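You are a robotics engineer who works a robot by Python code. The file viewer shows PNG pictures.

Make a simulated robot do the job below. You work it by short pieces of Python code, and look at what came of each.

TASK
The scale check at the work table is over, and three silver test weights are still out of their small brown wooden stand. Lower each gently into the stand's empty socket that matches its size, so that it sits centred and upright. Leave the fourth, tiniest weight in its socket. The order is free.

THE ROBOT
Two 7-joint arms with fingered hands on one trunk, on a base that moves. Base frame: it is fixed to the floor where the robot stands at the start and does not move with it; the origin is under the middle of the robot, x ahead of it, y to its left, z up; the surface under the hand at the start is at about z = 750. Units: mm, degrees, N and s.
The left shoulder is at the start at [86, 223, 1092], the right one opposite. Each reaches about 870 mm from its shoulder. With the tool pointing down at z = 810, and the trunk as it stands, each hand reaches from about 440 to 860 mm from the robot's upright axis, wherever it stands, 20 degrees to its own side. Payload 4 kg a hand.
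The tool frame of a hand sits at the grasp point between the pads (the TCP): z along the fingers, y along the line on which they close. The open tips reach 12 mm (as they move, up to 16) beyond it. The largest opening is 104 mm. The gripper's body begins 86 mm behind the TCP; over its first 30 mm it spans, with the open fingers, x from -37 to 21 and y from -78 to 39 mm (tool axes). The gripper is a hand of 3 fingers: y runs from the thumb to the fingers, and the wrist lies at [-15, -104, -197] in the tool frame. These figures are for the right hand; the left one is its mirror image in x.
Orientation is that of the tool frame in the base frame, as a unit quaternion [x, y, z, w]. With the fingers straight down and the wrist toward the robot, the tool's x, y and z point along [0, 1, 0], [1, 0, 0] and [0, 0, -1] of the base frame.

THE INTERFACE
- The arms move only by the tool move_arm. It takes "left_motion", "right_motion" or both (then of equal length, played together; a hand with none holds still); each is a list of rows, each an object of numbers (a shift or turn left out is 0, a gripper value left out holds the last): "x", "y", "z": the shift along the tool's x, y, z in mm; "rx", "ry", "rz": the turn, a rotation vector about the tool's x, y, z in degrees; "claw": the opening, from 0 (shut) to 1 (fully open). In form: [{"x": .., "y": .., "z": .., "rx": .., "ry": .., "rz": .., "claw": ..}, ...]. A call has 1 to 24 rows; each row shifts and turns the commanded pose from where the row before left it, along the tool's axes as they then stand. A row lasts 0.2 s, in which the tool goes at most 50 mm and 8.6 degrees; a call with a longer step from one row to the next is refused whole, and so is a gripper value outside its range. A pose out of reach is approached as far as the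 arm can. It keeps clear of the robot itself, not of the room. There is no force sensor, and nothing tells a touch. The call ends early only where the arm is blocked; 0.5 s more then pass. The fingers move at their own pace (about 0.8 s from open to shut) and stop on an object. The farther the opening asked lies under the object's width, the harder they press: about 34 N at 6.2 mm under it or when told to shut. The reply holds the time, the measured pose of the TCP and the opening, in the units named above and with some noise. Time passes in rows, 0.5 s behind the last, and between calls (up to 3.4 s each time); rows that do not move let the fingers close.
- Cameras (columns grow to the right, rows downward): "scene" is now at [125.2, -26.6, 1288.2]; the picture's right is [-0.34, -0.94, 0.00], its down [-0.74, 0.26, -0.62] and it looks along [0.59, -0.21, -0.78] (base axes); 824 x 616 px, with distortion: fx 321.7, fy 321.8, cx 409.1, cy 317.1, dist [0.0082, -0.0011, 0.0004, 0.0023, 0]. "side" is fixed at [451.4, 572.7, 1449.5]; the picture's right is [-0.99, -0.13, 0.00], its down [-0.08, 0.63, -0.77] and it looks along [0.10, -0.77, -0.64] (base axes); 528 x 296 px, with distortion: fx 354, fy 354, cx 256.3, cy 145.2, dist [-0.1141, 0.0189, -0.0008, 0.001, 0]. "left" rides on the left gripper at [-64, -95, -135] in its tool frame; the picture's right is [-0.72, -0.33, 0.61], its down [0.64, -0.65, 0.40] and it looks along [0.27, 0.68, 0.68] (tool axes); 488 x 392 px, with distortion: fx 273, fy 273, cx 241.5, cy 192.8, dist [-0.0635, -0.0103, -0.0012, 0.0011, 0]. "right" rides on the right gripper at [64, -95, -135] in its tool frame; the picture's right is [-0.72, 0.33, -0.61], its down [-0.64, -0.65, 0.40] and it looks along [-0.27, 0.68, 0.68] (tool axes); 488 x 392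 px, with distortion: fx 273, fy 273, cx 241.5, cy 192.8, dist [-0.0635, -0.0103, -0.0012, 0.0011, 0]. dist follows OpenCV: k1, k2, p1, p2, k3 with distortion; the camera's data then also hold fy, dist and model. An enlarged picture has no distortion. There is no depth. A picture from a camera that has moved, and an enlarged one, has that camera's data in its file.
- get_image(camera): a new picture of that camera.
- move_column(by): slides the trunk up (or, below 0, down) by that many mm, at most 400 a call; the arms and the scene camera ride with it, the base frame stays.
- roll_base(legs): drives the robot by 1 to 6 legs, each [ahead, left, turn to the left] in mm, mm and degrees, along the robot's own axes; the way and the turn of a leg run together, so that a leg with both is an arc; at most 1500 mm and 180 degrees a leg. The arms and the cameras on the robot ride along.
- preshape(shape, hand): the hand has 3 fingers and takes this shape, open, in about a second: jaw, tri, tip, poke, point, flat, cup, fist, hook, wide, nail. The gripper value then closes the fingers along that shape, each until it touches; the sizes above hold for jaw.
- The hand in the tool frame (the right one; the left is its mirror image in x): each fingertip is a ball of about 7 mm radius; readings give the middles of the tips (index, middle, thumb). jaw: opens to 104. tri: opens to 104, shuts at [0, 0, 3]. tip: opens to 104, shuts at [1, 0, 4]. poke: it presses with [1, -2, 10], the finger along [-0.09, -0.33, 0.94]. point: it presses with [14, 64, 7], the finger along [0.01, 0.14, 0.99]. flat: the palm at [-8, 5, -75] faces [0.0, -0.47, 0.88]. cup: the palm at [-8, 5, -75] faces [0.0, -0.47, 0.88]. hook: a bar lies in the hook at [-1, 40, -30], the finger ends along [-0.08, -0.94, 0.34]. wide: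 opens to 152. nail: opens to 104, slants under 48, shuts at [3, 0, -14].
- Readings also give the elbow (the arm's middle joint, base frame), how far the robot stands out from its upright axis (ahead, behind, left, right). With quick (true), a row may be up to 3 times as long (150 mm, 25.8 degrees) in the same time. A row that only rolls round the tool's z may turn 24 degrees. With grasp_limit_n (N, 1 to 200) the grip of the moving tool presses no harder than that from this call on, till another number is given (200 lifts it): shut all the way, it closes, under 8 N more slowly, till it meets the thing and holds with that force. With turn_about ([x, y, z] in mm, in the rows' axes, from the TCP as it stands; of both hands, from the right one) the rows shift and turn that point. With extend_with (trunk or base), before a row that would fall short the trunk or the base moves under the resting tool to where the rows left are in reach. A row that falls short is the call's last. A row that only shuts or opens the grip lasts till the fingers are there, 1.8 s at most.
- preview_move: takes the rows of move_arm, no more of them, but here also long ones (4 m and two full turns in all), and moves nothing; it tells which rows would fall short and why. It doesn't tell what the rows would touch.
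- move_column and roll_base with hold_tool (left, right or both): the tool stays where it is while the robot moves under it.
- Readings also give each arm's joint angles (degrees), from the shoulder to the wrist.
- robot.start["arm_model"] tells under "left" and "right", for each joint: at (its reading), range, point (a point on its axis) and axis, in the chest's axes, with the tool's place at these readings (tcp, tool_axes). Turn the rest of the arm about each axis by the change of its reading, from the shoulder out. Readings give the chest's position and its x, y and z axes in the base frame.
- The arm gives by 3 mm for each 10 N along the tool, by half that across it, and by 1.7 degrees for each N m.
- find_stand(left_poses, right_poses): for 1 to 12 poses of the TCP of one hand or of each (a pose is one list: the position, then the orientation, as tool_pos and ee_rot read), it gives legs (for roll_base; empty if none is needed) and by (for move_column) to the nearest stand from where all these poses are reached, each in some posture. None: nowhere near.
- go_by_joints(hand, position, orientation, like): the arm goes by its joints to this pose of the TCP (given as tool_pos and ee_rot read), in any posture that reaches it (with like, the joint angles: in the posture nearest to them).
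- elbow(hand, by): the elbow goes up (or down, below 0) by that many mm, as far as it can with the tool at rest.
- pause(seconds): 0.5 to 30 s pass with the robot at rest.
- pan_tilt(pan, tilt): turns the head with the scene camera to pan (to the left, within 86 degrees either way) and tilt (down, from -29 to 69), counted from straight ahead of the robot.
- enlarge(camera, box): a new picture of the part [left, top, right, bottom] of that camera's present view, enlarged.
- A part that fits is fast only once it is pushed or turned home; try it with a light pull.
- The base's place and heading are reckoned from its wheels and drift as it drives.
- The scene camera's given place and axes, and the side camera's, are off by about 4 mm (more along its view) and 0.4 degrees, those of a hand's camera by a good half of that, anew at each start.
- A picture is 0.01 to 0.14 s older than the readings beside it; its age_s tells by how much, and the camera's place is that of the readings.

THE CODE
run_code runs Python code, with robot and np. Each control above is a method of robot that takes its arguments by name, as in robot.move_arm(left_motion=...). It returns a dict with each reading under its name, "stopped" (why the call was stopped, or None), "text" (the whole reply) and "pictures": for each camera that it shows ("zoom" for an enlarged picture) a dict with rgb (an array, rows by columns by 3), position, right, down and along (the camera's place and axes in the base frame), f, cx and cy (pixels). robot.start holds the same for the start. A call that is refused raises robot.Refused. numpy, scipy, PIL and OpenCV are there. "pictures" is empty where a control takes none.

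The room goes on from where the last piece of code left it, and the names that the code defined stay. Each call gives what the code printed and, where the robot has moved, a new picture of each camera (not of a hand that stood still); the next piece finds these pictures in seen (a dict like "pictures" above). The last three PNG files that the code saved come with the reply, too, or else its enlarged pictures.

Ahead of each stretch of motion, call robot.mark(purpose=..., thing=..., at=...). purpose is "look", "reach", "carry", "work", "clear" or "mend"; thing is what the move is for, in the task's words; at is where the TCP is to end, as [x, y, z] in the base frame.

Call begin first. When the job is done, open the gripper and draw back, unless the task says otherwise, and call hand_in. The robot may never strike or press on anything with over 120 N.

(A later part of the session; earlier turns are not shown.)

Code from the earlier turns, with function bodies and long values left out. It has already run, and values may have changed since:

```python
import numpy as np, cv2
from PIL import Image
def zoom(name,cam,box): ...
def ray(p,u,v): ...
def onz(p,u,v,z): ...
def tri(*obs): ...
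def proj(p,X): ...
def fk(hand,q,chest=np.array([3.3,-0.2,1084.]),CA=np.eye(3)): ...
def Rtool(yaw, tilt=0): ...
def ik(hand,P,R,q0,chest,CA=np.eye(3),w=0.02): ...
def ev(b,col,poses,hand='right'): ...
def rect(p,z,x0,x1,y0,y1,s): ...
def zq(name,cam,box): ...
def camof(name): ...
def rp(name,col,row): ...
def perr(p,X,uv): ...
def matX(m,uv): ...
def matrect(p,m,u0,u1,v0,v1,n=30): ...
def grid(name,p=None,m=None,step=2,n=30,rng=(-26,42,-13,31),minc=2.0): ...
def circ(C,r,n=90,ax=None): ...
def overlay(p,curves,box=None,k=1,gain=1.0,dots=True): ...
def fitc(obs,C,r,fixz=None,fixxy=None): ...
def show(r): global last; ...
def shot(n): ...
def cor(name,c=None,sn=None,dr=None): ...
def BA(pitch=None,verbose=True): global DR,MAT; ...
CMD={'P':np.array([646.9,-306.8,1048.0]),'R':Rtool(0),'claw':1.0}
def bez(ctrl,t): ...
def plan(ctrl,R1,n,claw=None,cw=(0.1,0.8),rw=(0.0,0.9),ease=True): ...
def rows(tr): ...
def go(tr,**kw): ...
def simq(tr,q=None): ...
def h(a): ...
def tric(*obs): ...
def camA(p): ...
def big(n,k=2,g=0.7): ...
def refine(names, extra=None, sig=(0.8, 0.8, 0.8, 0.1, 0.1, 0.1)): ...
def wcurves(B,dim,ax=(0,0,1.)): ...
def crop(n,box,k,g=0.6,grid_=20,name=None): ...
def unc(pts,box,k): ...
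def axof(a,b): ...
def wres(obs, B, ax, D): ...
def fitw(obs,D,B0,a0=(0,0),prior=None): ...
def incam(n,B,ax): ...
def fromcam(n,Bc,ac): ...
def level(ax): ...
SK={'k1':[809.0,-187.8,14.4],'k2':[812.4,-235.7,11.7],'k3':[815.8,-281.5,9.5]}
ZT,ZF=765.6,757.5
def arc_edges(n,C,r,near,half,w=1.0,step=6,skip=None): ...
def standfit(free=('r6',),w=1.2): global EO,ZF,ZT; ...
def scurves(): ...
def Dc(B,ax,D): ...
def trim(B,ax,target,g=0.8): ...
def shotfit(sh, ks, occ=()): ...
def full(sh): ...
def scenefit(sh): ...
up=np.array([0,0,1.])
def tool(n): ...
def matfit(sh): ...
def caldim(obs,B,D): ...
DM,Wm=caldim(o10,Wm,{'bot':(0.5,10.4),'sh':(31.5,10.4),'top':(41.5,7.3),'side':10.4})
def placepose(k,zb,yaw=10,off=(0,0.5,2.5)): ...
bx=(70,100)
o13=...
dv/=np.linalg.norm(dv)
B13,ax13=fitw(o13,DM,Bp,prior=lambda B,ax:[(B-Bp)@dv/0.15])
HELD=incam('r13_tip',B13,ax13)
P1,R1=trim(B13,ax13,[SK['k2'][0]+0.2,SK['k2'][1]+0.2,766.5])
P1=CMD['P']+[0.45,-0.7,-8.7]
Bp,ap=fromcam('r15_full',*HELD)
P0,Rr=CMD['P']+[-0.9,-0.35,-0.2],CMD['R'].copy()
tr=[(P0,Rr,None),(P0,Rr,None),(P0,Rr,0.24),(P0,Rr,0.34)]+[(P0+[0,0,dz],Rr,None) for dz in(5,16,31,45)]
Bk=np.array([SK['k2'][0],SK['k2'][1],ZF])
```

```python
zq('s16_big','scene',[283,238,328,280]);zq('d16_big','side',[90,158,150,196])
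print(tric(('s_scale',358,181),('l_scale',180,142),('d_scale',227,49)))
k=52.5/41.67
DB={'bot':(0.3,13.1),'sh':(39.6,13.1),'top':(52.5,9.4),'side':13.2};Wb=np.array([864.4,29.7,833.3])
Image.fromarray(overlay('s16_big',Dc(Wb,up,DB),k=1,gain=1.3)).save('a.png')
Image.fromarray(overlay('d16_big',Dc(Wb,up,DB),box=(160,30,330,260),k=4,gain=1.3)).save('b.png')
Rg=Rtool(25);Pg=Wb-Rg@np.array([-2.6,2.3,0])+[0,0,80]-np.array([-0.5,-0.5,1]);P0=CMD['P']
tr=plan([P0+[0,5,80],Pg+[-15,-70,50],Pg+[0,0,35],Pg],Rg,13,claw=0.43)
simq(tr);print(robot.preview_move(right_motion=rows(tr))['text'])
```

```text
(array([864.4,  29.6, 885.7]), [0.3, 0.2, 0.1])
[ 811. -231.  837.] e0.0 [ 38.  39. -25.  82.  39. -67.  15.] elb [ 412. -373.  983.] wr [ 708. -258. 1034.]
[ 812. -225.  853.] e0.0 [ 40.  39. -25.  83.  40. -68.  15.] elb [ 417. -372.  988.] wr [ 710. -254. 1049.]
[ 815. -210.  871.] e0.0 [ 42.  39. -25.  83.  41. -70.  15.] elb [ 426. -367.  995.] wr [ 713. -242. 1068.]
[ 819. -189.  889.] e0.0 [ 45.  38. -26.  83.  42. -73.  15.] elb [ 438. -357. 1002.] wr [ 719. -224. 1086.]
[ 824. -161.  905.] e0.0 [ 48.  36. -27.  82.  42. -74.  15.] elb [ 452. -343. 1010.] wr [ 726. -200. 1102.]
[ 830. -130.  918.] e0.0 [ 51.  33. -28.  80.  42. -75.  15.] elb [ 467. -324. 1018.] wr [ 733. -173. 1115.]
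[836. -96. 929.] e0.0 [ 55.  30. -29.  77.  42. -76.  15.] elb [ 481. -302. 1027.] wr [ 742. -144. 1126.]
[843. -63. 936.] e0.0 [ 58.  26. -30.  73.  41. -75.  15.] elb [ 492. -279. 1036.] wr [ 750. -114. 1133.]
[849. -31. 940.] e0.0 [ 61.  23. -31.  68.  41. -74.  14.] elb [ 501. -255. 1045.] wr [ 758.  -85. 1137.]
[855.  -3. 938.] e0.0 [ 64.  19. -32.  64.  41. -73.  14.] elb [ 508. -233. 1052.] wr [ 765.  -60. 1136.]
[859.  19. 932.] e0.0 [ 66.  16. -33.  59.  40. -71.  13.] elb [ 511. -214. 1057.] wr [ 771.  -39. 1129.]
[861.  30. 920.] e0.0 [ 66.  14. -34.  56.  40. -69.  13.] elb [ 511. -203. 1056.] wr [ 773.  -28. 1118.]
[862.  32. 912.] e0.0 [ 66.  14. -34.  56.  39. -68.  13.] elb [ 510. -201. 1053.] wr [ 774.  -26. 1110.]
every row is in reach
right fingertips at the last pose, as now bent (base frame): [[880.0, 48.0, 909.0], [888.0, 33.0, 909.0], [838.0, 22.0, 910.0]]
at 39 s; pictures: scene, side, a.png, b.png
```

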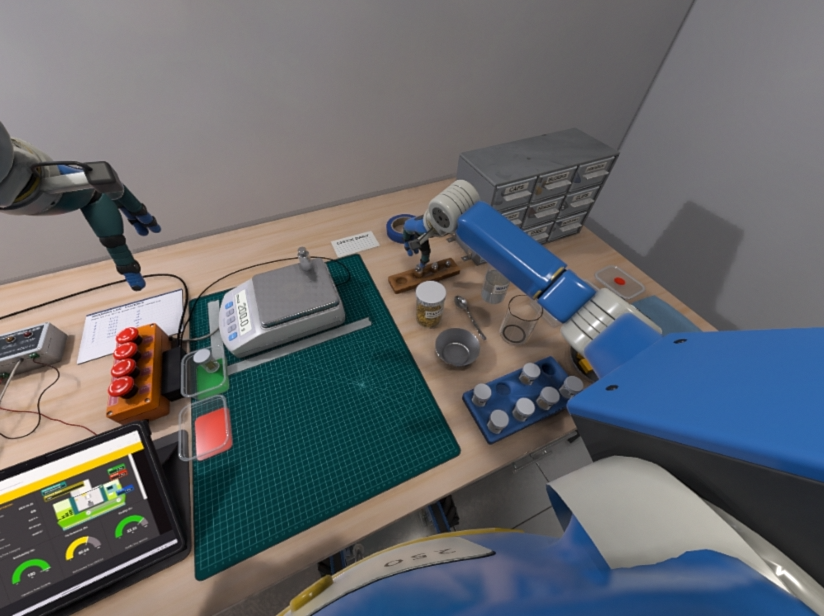

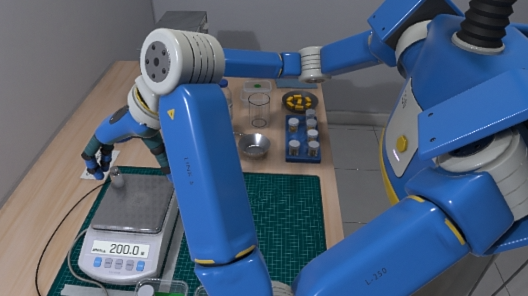

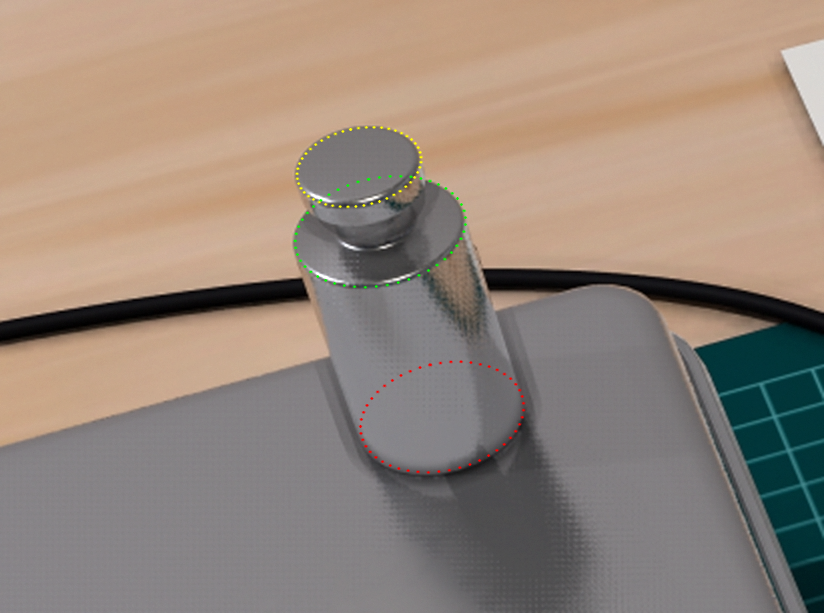

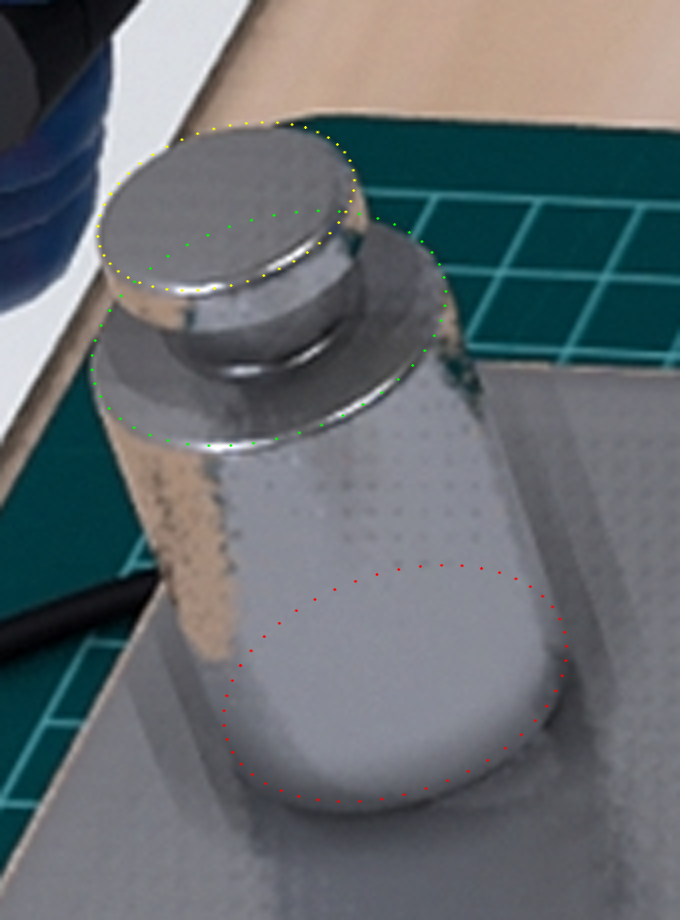

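```python
robot.mark(purpose='reach',thing='large test weight',at=[862,32,867])
r=go(tr)
full('r17')
zq('r17_m1','right',[0,180,260,392]);zq('r17_m2','right',[150,270,400,392])
G=refine(['r17_m1','r17_m2'])
P,R=tool('r17_full');print('true-cmd',(P-CMD['P']).round(2),'weight in tool',(R.T@(Wb-P)).round(2))
zq('r17_tip','right',[160,210,250,300]);Image.fromarray(overlay('r17_tip',Dc(Wb,up,DB),k=2,gain=1.3)).save('a.png')
```

```text
stopped None
clock 42.5
right_tool_pos [859.7, 32.8, 912.9]
right_ee_rot [0.536, 0.844, -0.002, 0.001]
right_opening 43.7
right_fingertips [[6.3, 28.8, 4.5], [-11.1, 29.4, 4.1], [-0.3, -30.3, 2.8]]
right_joint angles [65.0, 14.2, -33.7, 58.0, 38.3, -69.1, 13.8]
right_elbow [507.9, -203.1, 1050.0]
robot x, y, heading [117.0, 20.4, -0.0]
chest position [123.8, 20.4, 1154.0]
cmd [861.72  31.58 912.3 ]
r17_m1 6 mean [-0.42 -0.19] sd [0.05 0.07] max [0.49 0.29]
r17_m2 6 mean [-0.43 -0.26] sd [0.06 0.08] max [0.51 0.36]
r17_m1 7 mean [0.01 0.04] sd [0.04 0.03] max [0.06 0.1 ]
r17_m2 6 mean [ 0.   -0.03] sd [0.04 0.04] max [0.06 0.07]
r17 [ 0.12 -0.02  0.39  0.04 -0.04 -0.06] +- [0.53 0.51 0.37 0.08 0.07 0.08]
true-cmd [-1.5   1.13  0.79] weight in tool [-3.98  2.53 79.82]
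at 43 s; pictures: scene, right, side, a.png
```

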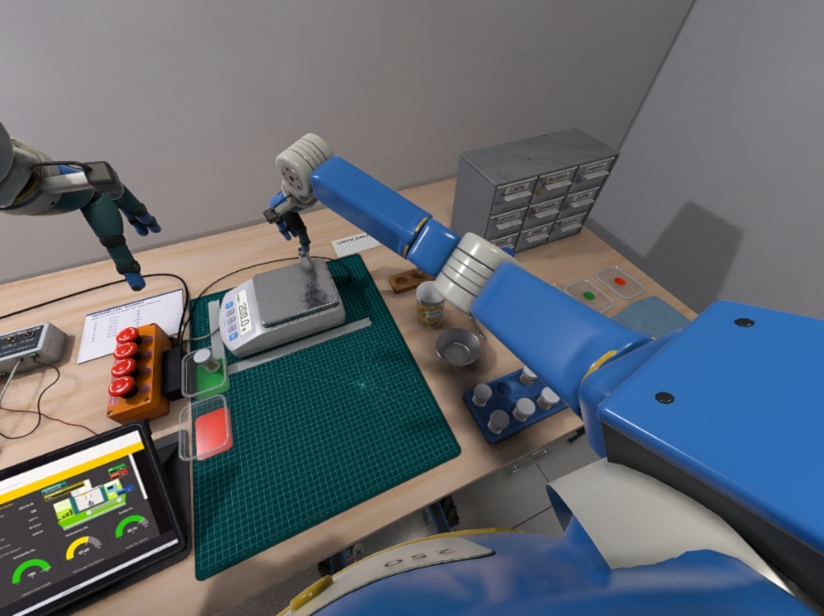

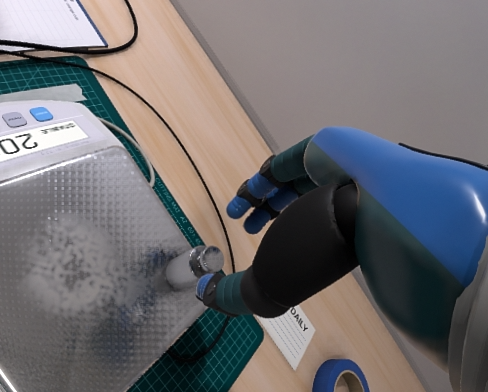

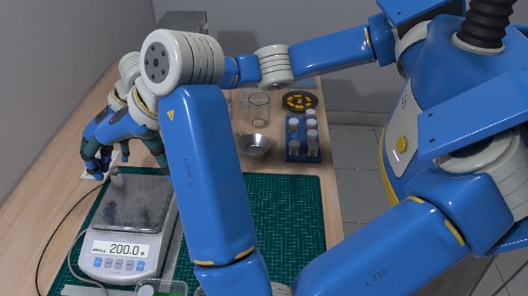

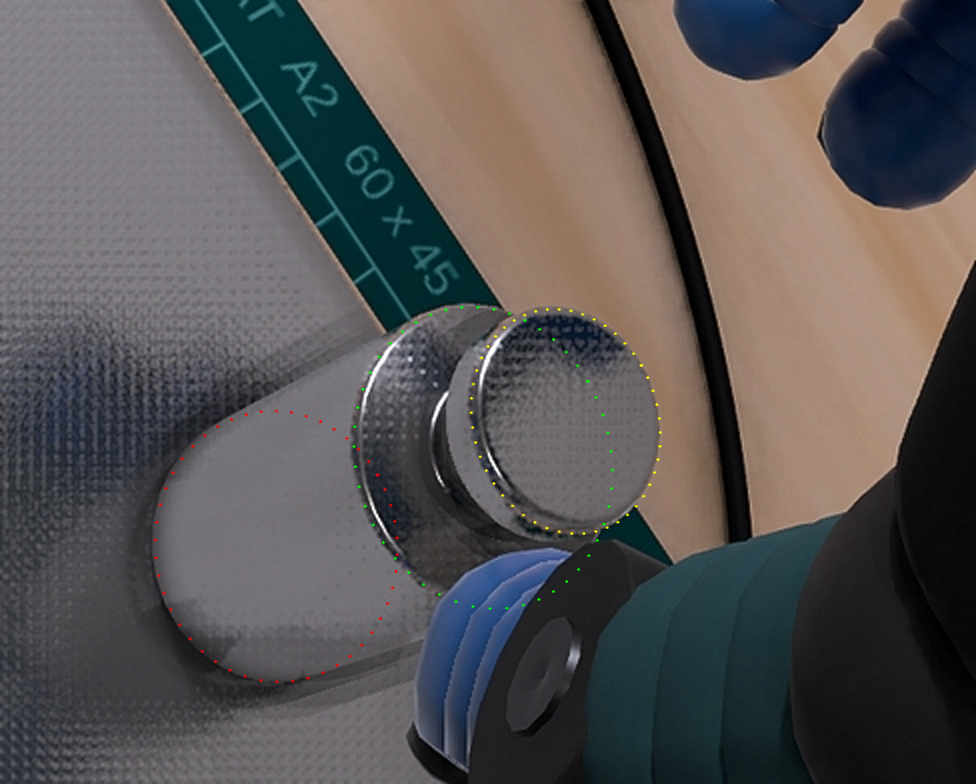

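```python
P1=CMD['P']+Rg@np.array([-0.3,0.0,44.5])
r=go(plan([P1],Rg,5,claw=0.35,cw=(0.2,1.0)))
full('r18')
zq('r18_m1','right',[0,180,260,392]);zq('r18_m2','right',[150,270,400,392])
G=refine(['r18_m1','r18_m2'])
P,R=tool('r18_full');print('true-cmd',(P-CMD['P']).round(2),'weight in tool',(R.T@(Wb-P)).round(2))
zq('r18_tip','right',[175,200,275,290]);Image.fromarray(overlay('r18_tip',Dc(Wb,up,DB),box=(110,90,410,330),k=4,gain=1.3)).save('a.png')
```

```text
stopped None
clock 44.0
right_tool_pos [860.2, 30.6, 869.6]
right_ee_rot [0.536, 0.844, -0.002, 0.001]
right_opening 36.3
right_fingertips [[6.3, 25.5, 3.2], [-10.5, 24.5, 4.6], [-0.4, -26.2, 2.7]]
right_joint angles [62.7, 13.6, -36.5, 55.2, 38.4, -63.6, 13.5]
right_elbow [501.8, -203.7, 1036.5]
robot x, y, heading [117.0, 20.4, -0.0]
chest position [124.8, 21.3, 1153.7]
cmd [861.84  31.31 867.8 ]
r18_m1 2 mean [-1.2   2.17] sd [0.08 0.01] max [1.28 2.18]
r18_m2 4 mean [-1.24  2.13] sd [0.09 0.03] max [1.35 2.17]
r18_m1 2 mean [-0.01  0.04] sd [0.03 0.02] max [0.04 0.05]
r18_m2 4 mean [ 0.02 -0.02] sd [0.03 0.01] max [0.05 0.04]
r18 [ 1.49  0.41 -0.12 -0.04  0.06 -0.03] +- [0.62 0.61 0.56 0.09 0.1  0.1 ]
true-cmd [-0.62 -0.76  0.04] weight in tool [-1.9   2.58 34.54]
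at 44 s; pictures: scene, right, side, a.png
```

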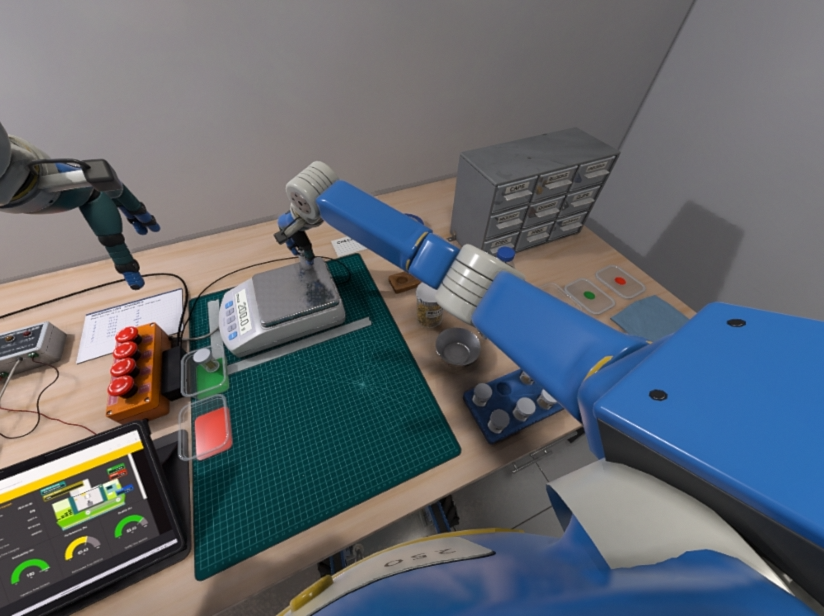

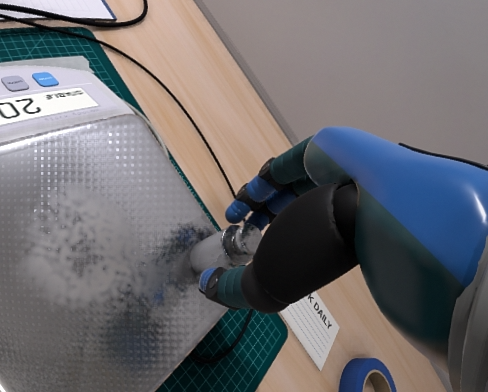

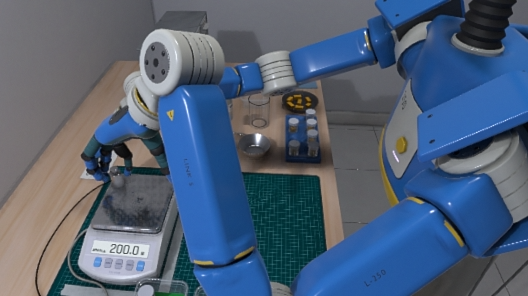

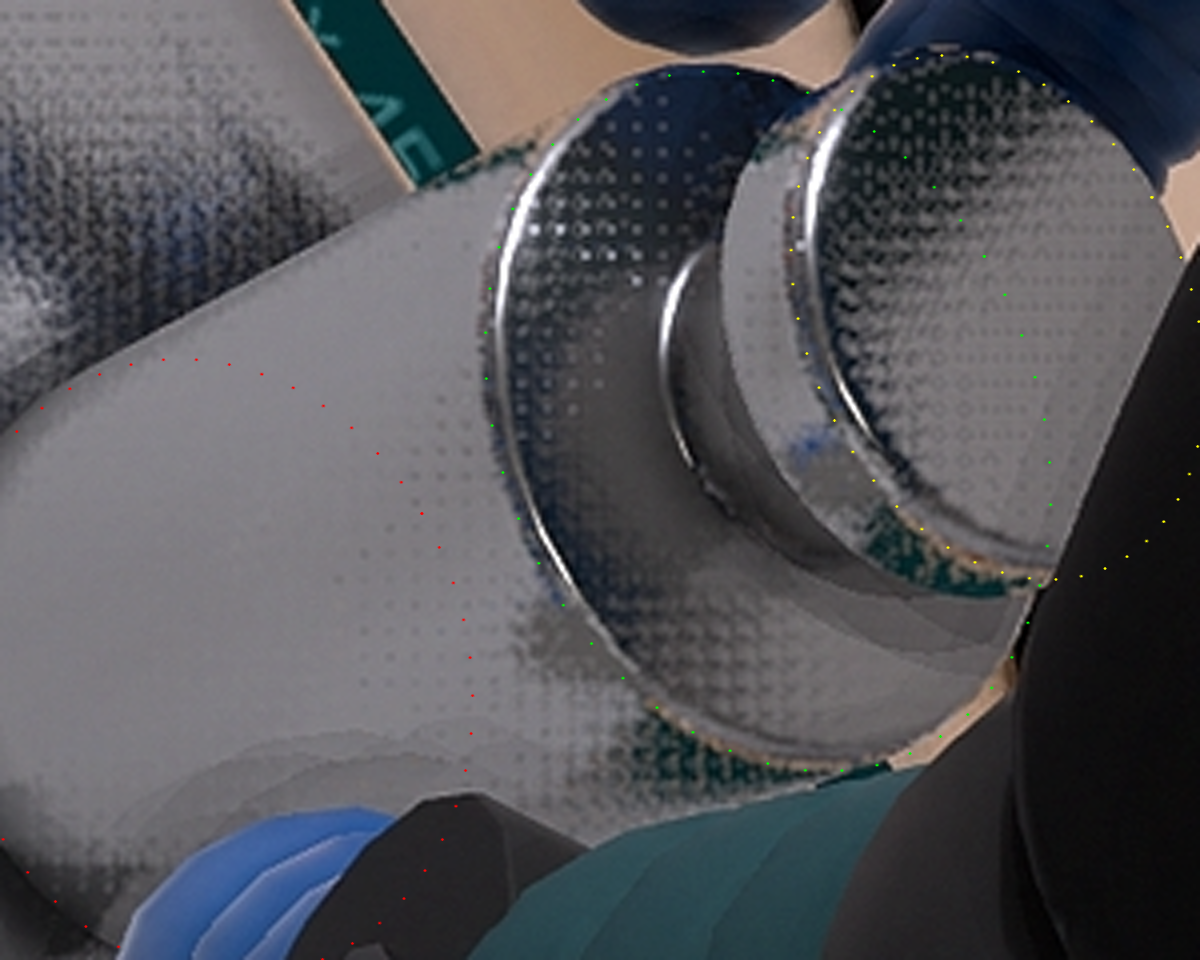

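```python
P1=CMD['P']+Rg@np.array([1.4,0.1,0])
r=go([(P1,Rg,0.32),(P1,Rg,0.275),(P1,Rg,0.0),(P1,Rg,None)],grasp_limit_n=7.8)
full('r19')
zq('r19_m1','right',[0,180,260,392]);zq('r19_m2','right',[150,270,400,392])
G=refine(['r19_m1','r19_m2'])
P,R=tool('r19_full');print('true-cmd',(P-CMD['P']).round(2),'weight in tool',(R.T@(Wb-P)).round(2))
zq('r19_tip','right',[175,200,275,290]);Image.fromarray(overlay('r19_tip',Dc(Wb,up,DB),box=(90,90,420,340),k=4,gain=1.3)).save('a.png')
zq('d19_big','side',[90,158,150,196]);Image.fromarray(overlay('d19_big',Dc(Wb,up,DB),box=(120,10,370,260),k=4,gain=1.3)).save('b.png')
```

```text
stopped None
clock 45.9
right_tool_pos [860.3, 32.6, 866.8]
right_ee_rot [0.536, 0.844, -0.002, 0.001]
right_opening 22.7
right_fingertips [[6.6, 17.6, 3.0], [-10.9, 18.9, 4.0], [0.5, -17.0, 2.9]]
right_joint angles [62.7, 13.5, -36.5, 55.2, 38.3, -63.7, 13.7]
right_elbow [503.9, -201.5, 1033.2]
robot x, y, heading [117.0, 20.4, -0.0]
chest position [124.7, 21.3, 1153.7]
cmd [861.34  32.62 867.8 ]
r19_m1 2 mean [0.13 0.19] sd [0.02 0.01] max [0.15 0.2 ]
r19_m2 5 mean [0.12 0.16] sd [0.03 0.03] max [0.18 0.2 ]
r19_m1 2 mean [0.   0.03] sd [0.03 0.  ] max [0.03 0.03]
r19_m2 5 mean [-0. -0.] sd [0.02 0.02] max [0.03 0.04]
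r19 [-0.01  0.09 -0.13 -0.01  0.01  0.01] +- [0.45 0.53 0.48 0.08 0.07 0.08]
true-cmd [-0.82 -0.61  0.05] weight in tool [-3.52  2.59 34.57]
at 46 s; pictures: scene, right, side, a.png, b.png
```

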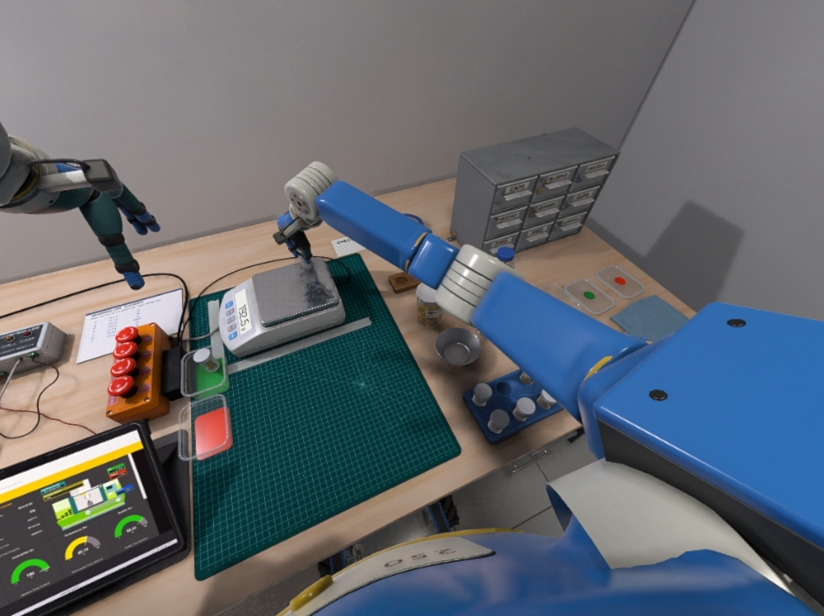

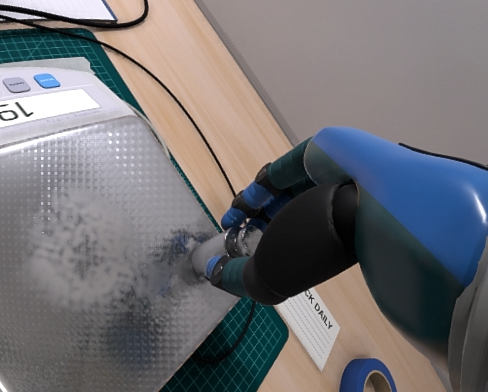

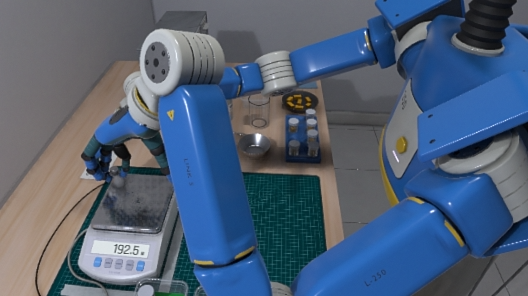

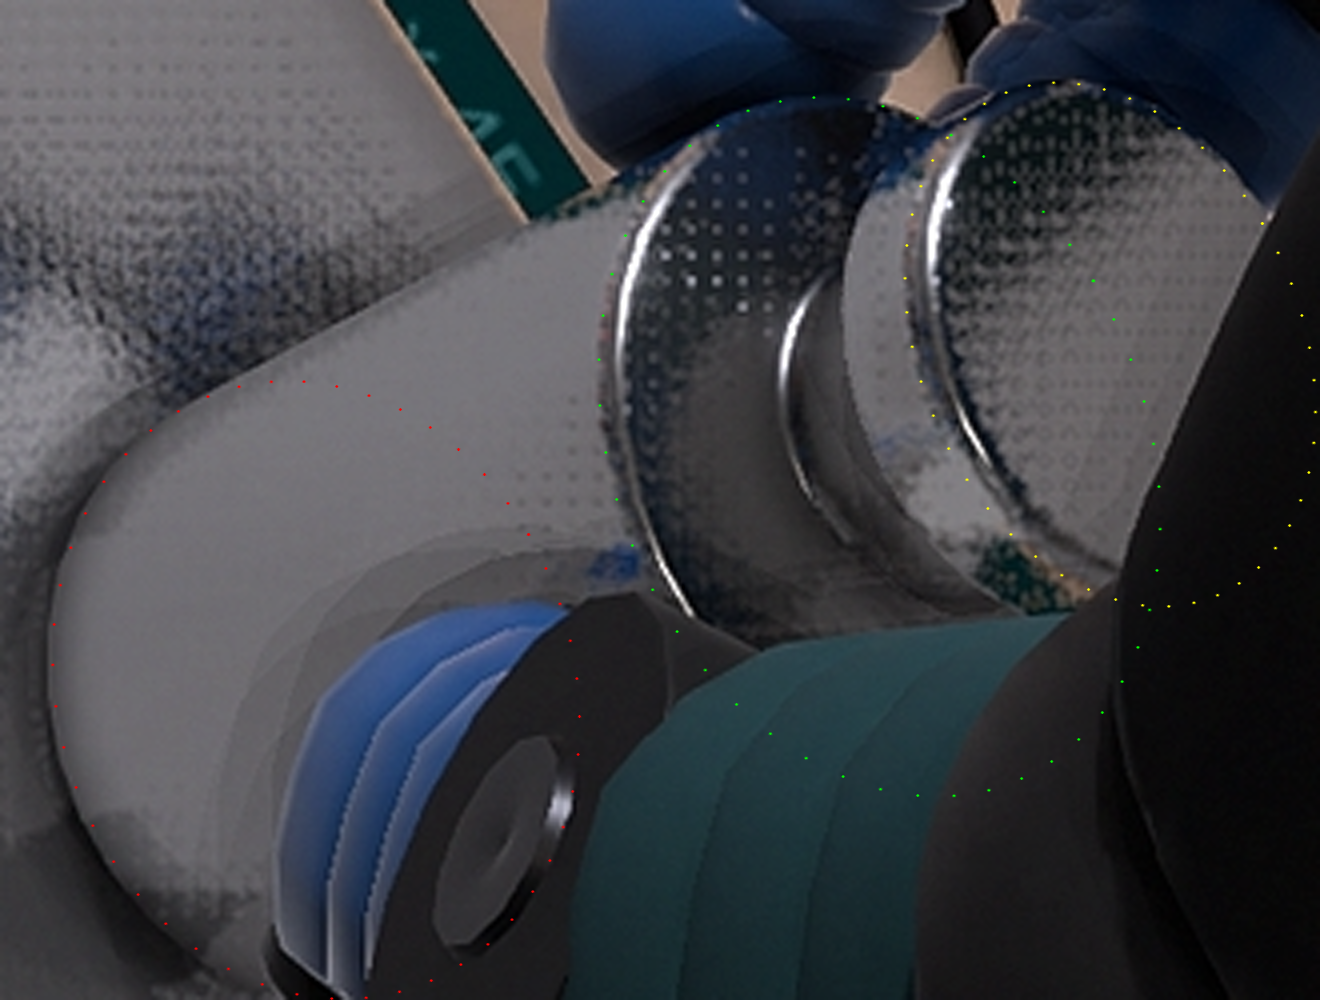

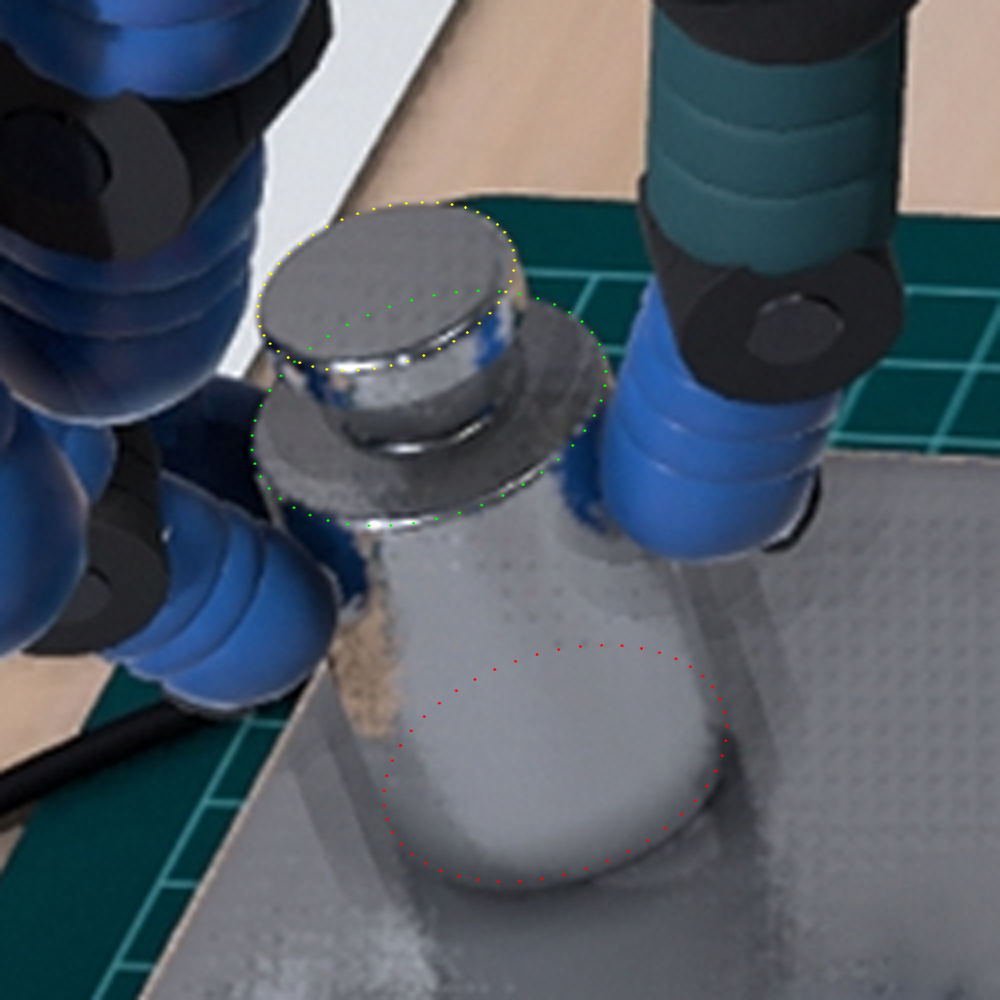

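```python
HELD=incam('r19_full',Wb+[0,0,-0.3],up)
Ph,Rp=placepose('k1',777,off=(-1.0,0.0,1.0));P0=CMD['P']
tr=plan([P0+[0,0,60],[835,-110,930],Ph+[0,0,85],Ph],Rp,15,rw=(0.15,0.85))
print(np.array([t[0] for t in tr]).round())
pv=robot.preview_move(right_motion=rows(tr))['text'];print(pv)
assert 'every row' in pv
robot.mark(purpose='carry',thing='large test weight',at=[float(Ph[0]),float(Ph[1]),float(Ph[2]-20)])
r=go(tr)
full('r20')
zq('r20_m2','right',[0,100,200,300]);zq('r20_m1','right',[0,0,260,210]);G=refine(['r20_m1','r20_m2'])
Bp,ap=fromcam('r20_full',*HELD);print('held now',Bp.round(2),np.degrees(ap[:2]).round(2),SK['k1'])
zq('r20_tip','right',[175,200,275,295]);zq('s20_tip','scene',[375,252,435,297]);scenefit('s20')
Image.fromarray(overlay('r20_tip',Dc(Bp,ap,DB)+scurves(),box=(70,80,420,360),k=4,gain=1.6)).save('a.png')
Image.fromarray(overlay('s20_tip',Dc(Bp,ap,DB)+scurves(),box=(240,100,600,480),k=3,gain=1.6)).save('b.png')
```

```text
[[ 861.   32.  874.]
 [ 860.   27.  885.]
 [ 858.   15.  897.]
 [ 854.   -3.  906.]
 [ 849.  -26.  911.]
 [ 843.  -52.  913.]
 [ 837.  -79.  911.]
 [ 830. -106.  905.]
 [ 823. -132.  896.]
 [ 817. -153.  882.]
 [ 812. -169.  864.]
 [ 809. -179.  846.]
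 [ 807. -183.  829.]
 [ 807. -184.  817.]
 [ 807. -184.  811.]]
every row is in reach
right fingertips at the last pose, as now bent (base frame): [[822.0, -175.0, 808.0], [827.0, -191.0, 808.0], [789.0, -187.0, 809.0]]
stopped None
clock 49.9
right_tool_pos [807.8, -184.6, 810.2]
right_ee_rot [0.643, 0.766, -0.003, 0.002]
right_opening 19.7
right_fingertips [[4.0, 15.5, 3.9], [-10.5, 18.4, 4.3], [0.5, -17.0, 2.9]]
right_joint angles [38.4, 35.4, -28.6, 82.3, 35.4, -66.1, 21.2]
right_elbow [417.7, -353.8, 967.3]
robot x, y, heading [117.0, 20.4, -0.0]
chest position [124.5, 19.0, 1153.9]
cmd [ 806.97 -184.41  810.85]
r20_m1 23 mean [-0.27  0.18] sd [0.32 0.2 ] max [0.87 0.52]
r20_m2 23 mean [-0.01  0.31] sd [0.28 0.19] max [0.65 0.62]
r20_m1 24 mean [-0.03 -0.04] sd [0.02 0.02] max [0.11 0.08]
r20_m2 23 mean [0.03 0.04] sd [0.04 0.04] max [0.1 0.1]
r20 [ 1.08  0.56 -1.17 -0.   -0.06  0.1 ] +- [0.27 0.24 0.15 0.04 0.06 0.05]
held now [ 809.51 -187.78  775.91] [0.   0.03] [np.float64(809.1051325484988), np.float64(-187.65357199777836), np.float64(14.968614216298885)]
s20_m1 265 mean [-0.   -0.01] sd [0.07 0.04] max [0.22 0.36]
s20_m2 65 mean [-0.08 -0.1 ] sd [0.05 0.05] max [0.23 0.3 ]
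s20_m1 267 mean [0.01 0.02] sd [0.07 0.05] max [0.19 0.38]
s20_m2 65 mean [-0.06 -0.08] sd [0.05 0.05] max [0.22 0.28]
s20 [-0.02 -0.05 -0.01 -0.   -0.   -0.  ] +- [0.16 0.11 0.05 0.01 0.01 0.01]
at 50 s; pictures: scene, right, side, a.png, b.png
```

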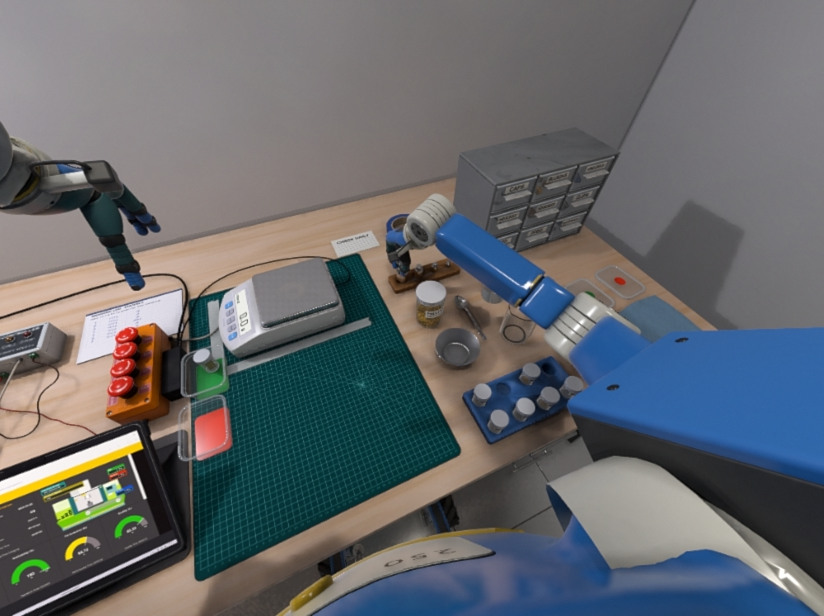

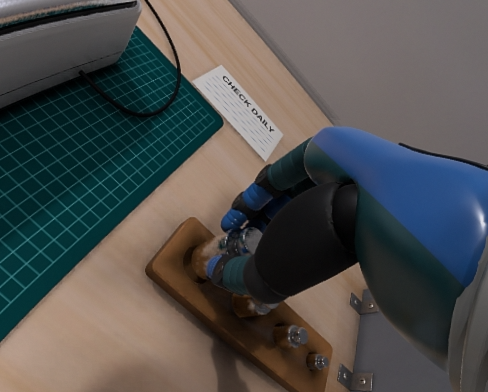

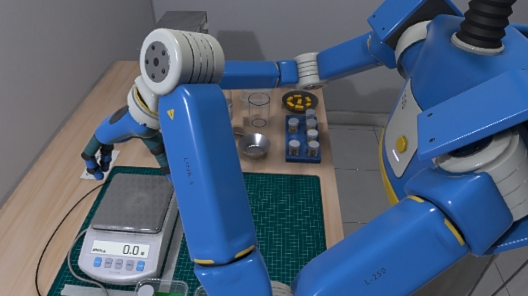

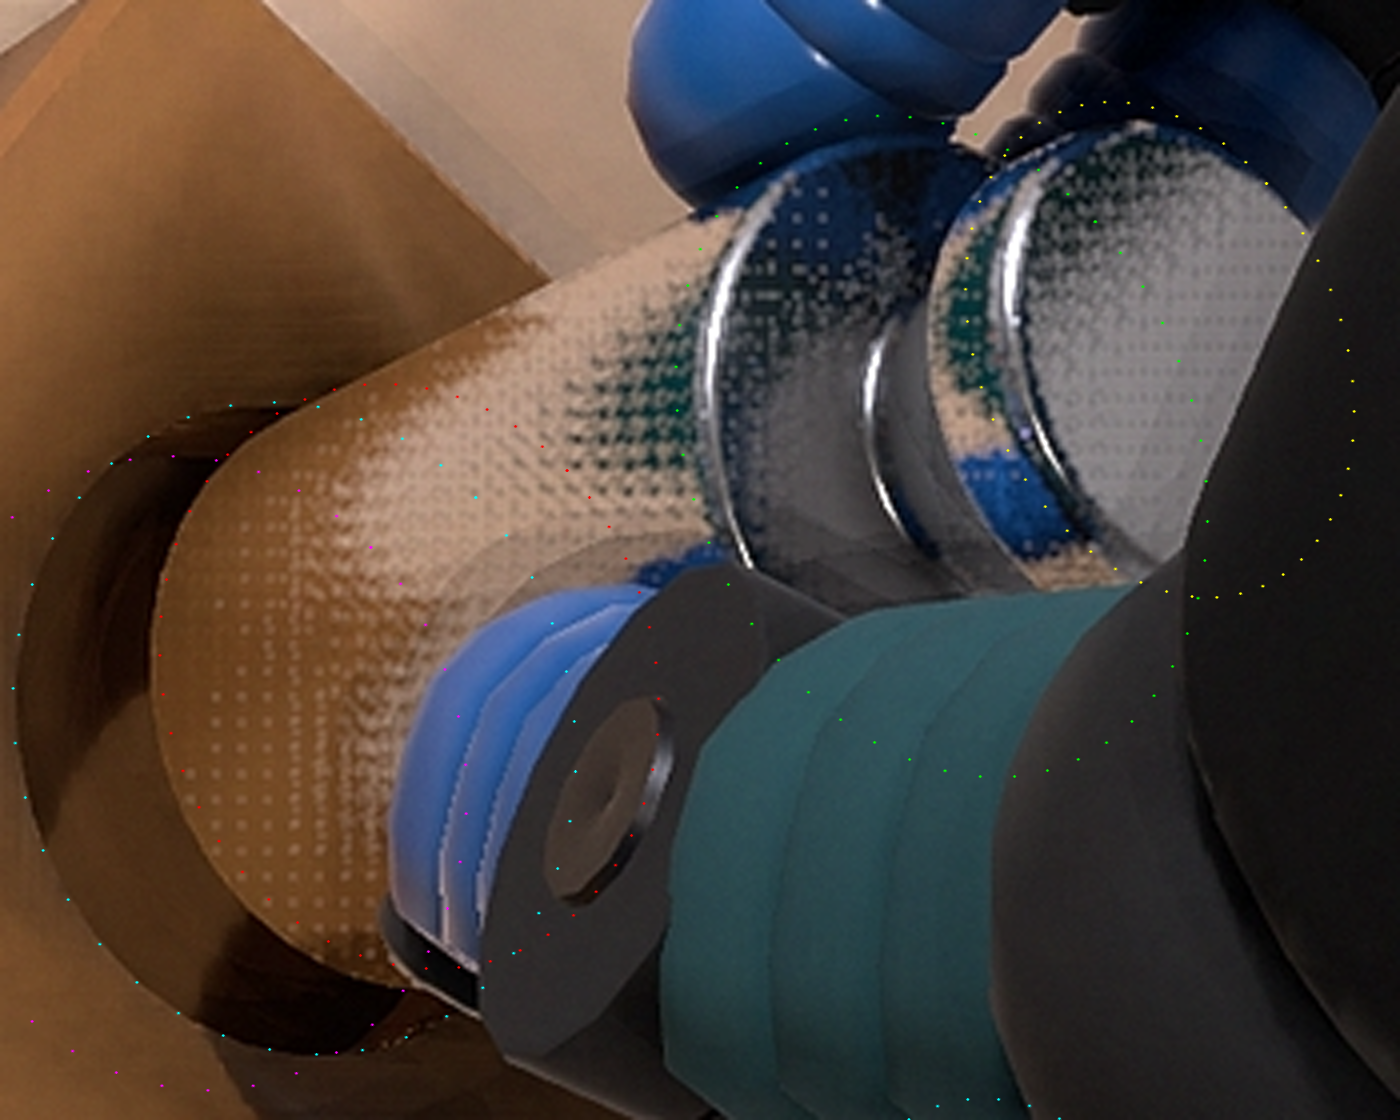

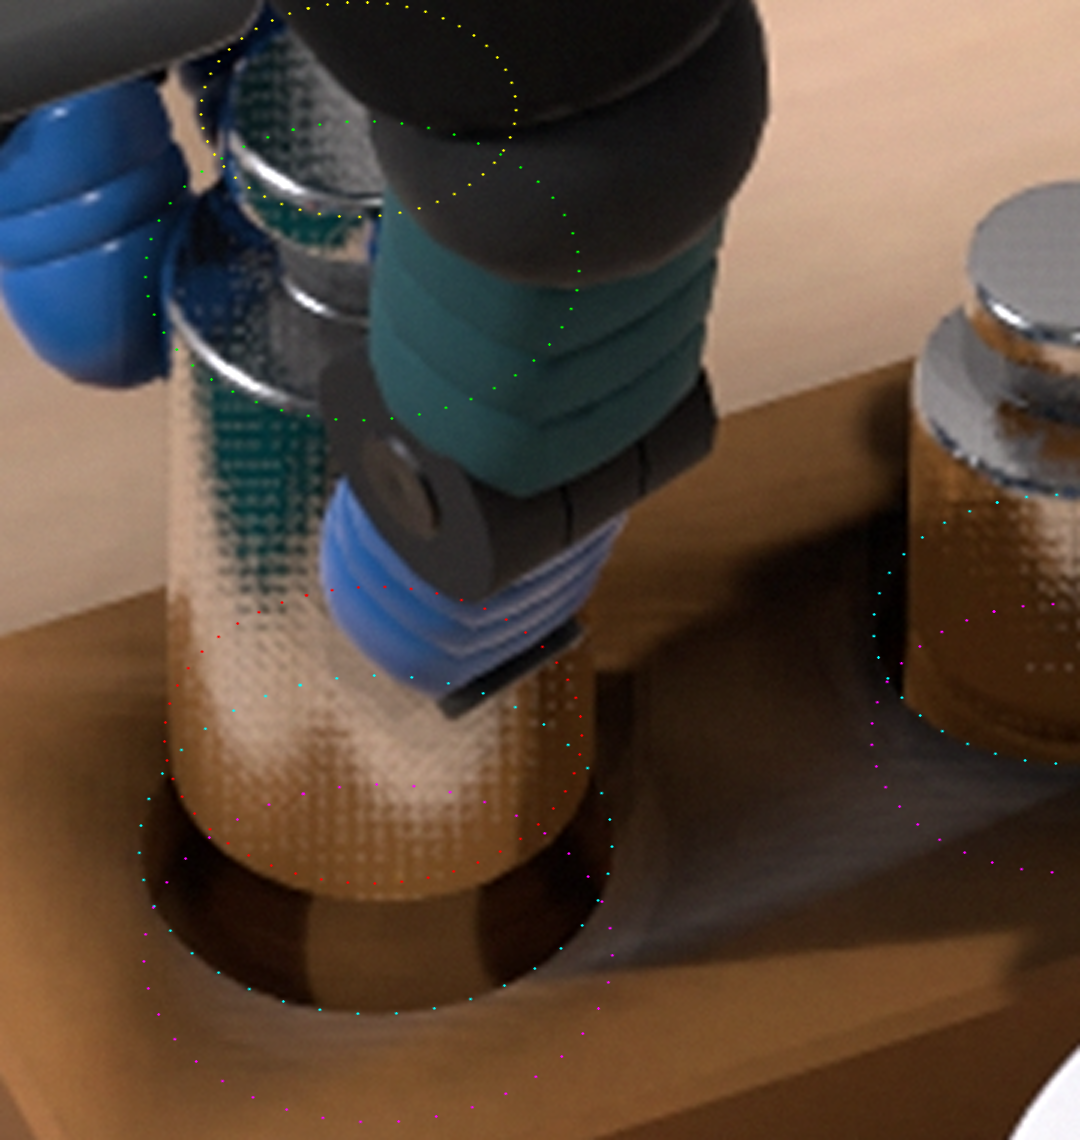

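```python
bx=(70,80)
o20={'r20_tip':{'bot':unc([(255,432),(200,490),(163,570),(150,660),(163,760),(200,850),(260,925),(330,970),(390,985)],bx,4),'side':unc([(340,385),(440,337),(550,282),(680,217)],bx,4),
'sh':unc([(780,172),(730,230),(700,310),(692,400),(700,480),(718,545),(900,135)],bx,4),
'top':unc([(1140,121),(1200,133),(1260,172),(1305,222),(1050,155),(1010,205),(990,290),(998,380),(1030,460),(1085,535)],bx,4)},
's20_tip':{'bot':unc([(173,770),(200,830),(260,876),(330,897),(400,900),(480,885),(550,840),(590,775)],(240,100),3),'side':unc([(167,400),(167,550),(168,700),(595,680),(595,740)],(240,100),3),
'sh':unc([(172,325),(210,372),(260,400),(310,416)],(240,100),3)}}
dv=Bp-cor('r20_tip')['position'];dv/=np.linalg.norm(dv)
fitw(o20,DB,Bp)
B20,ax20=fitw(o20,DB,Bp,prior=lambda B,ax:[((B+ax*31-(Bp+ap*31))@dv-0.5)/0.25])
HELD=incam('r20_tip',B20,ax20)
P1,R1=trim(B20,ax20,[SK['k1'][0],SK['k1'][1],766.5],g=0.9)
print(P1-CMD['P'])
r=go(plan([np.r_[P1[:2],CMD['P'][2]-1],P1],R1,4,rw=(0,0.6)))
def bigcheck(i):
    sh='r%d'%i;ss='s%d'%i;full(sh)
    zq(sh+'_m2','right',[0,100,200,300]);zq(sh+'_m1','right',[0,0,260,210]);refine([sh+'_m1',sh+'_m2'])
    Bp,ap=fromcam(sh+'_full',*HELD);print('held now',Bp.round(2),np.degrees(ap[:2]).round(2),np.round(SK['k1'],2),ZF)
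    zq(sh+'_tip','right',[175,200,275,295]);zq(ss+'_tip','scene',[375,252,435,297]);scenefit(ss)
    Image.fromarray(overlay(sh+'_tip',Dc(Bp,ap,DB)+scurves(),box=(70,80,420,360),k=3,gain=1.6)).save('a.png')
    Image.fromarray(overlay(ss+'_tip',Dc(Bp,ap,DB)+scurves(),box=(240,100,600,480),k=3,gain=1.6)).save('b.png')
    return Bp,ap
Bp,ap=bigcheck(21)
```

```text
B [ 809.09 -188.16  774.2 ] tilt x,y [ 2.17 -1.21] +- [0.22 0.1  0.37 0.16 0.11] rms 0.165
B [ 808.62 -187.97  775.09] tilt x,y [ 1.86 -1.13] +- [0.22 0.1  0.41 0.19 0.11] rms 0.158
[-0.55338206  0.94545254 -8.72507556]
stopped None
clock 51.1
right_tool_pos [805.6, -183.2, 802.2]
right_ee_rot [0.643, 0.765, -0.001, 0.016]
right_opening 19.7
right_fingertips [[4.0, 15.5, 3.9], [-10.5, 18.4, 4.3], [0.5, -17.0, 2.9]]
right_joint angles [37.4, 35.1, -29.3, 83.0, 32.9, -64.8, 22.1]
right_elbow [410.9, -353.7, 962.0]
robot x, y, heading [117.0, 20.4, -0.0]
chest position [124.5, 19.1, 1153.9]
cmd [ 806.41 -183.47  802.13]
r21_m1 26 mean [-0.36  0.21] sd [0.06 0.02] max [0.54 0.25]
r21_m2 21 mean [-0.27  0.28] sd [0.03 0.04] max [0.32 0.35]
r21_m1 26 mean [-0.03 -0.03] sd [0.02 0.02] max [0.07 0.09]
r21_m2 21 mean [0.03 0.04] sd [0.04 0.03] max [0.09 0.09]
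r21 [0.21 0.16 0.26 0.03 0.01 0.04] +- [0.24 0.2  0.14 0.04 0.05 0.05]
held now [ 808.55 -187.69  767.18] [ 0.57 -0.17] [ 809.11 -187.65   14.97] 757.1505853311262
s21_m1 268 mean [ 0.01 -0.04] sd [0.07 0.05] max [0.2  0.32]
s21_m2 65 mean [-0.07 -0.14] sd [0.05 0.05] max [0.21 0.35]
s21_m1 267 mean [0.01 0.02] sd [0.07 0.04] max [0.2  0.39]
s21_m2 65 mean [-0.06 -0.08] sd [0.05 0.05] max [0.21 0.28]
s21 [-0.04 -0.01 -0.04 -0.   -0.   -0.  ] +- [0.16 0.11 0.05 0.01 0.01 0.01]
at 51 s; pictures: scene, right, side, a.png, b.png
```

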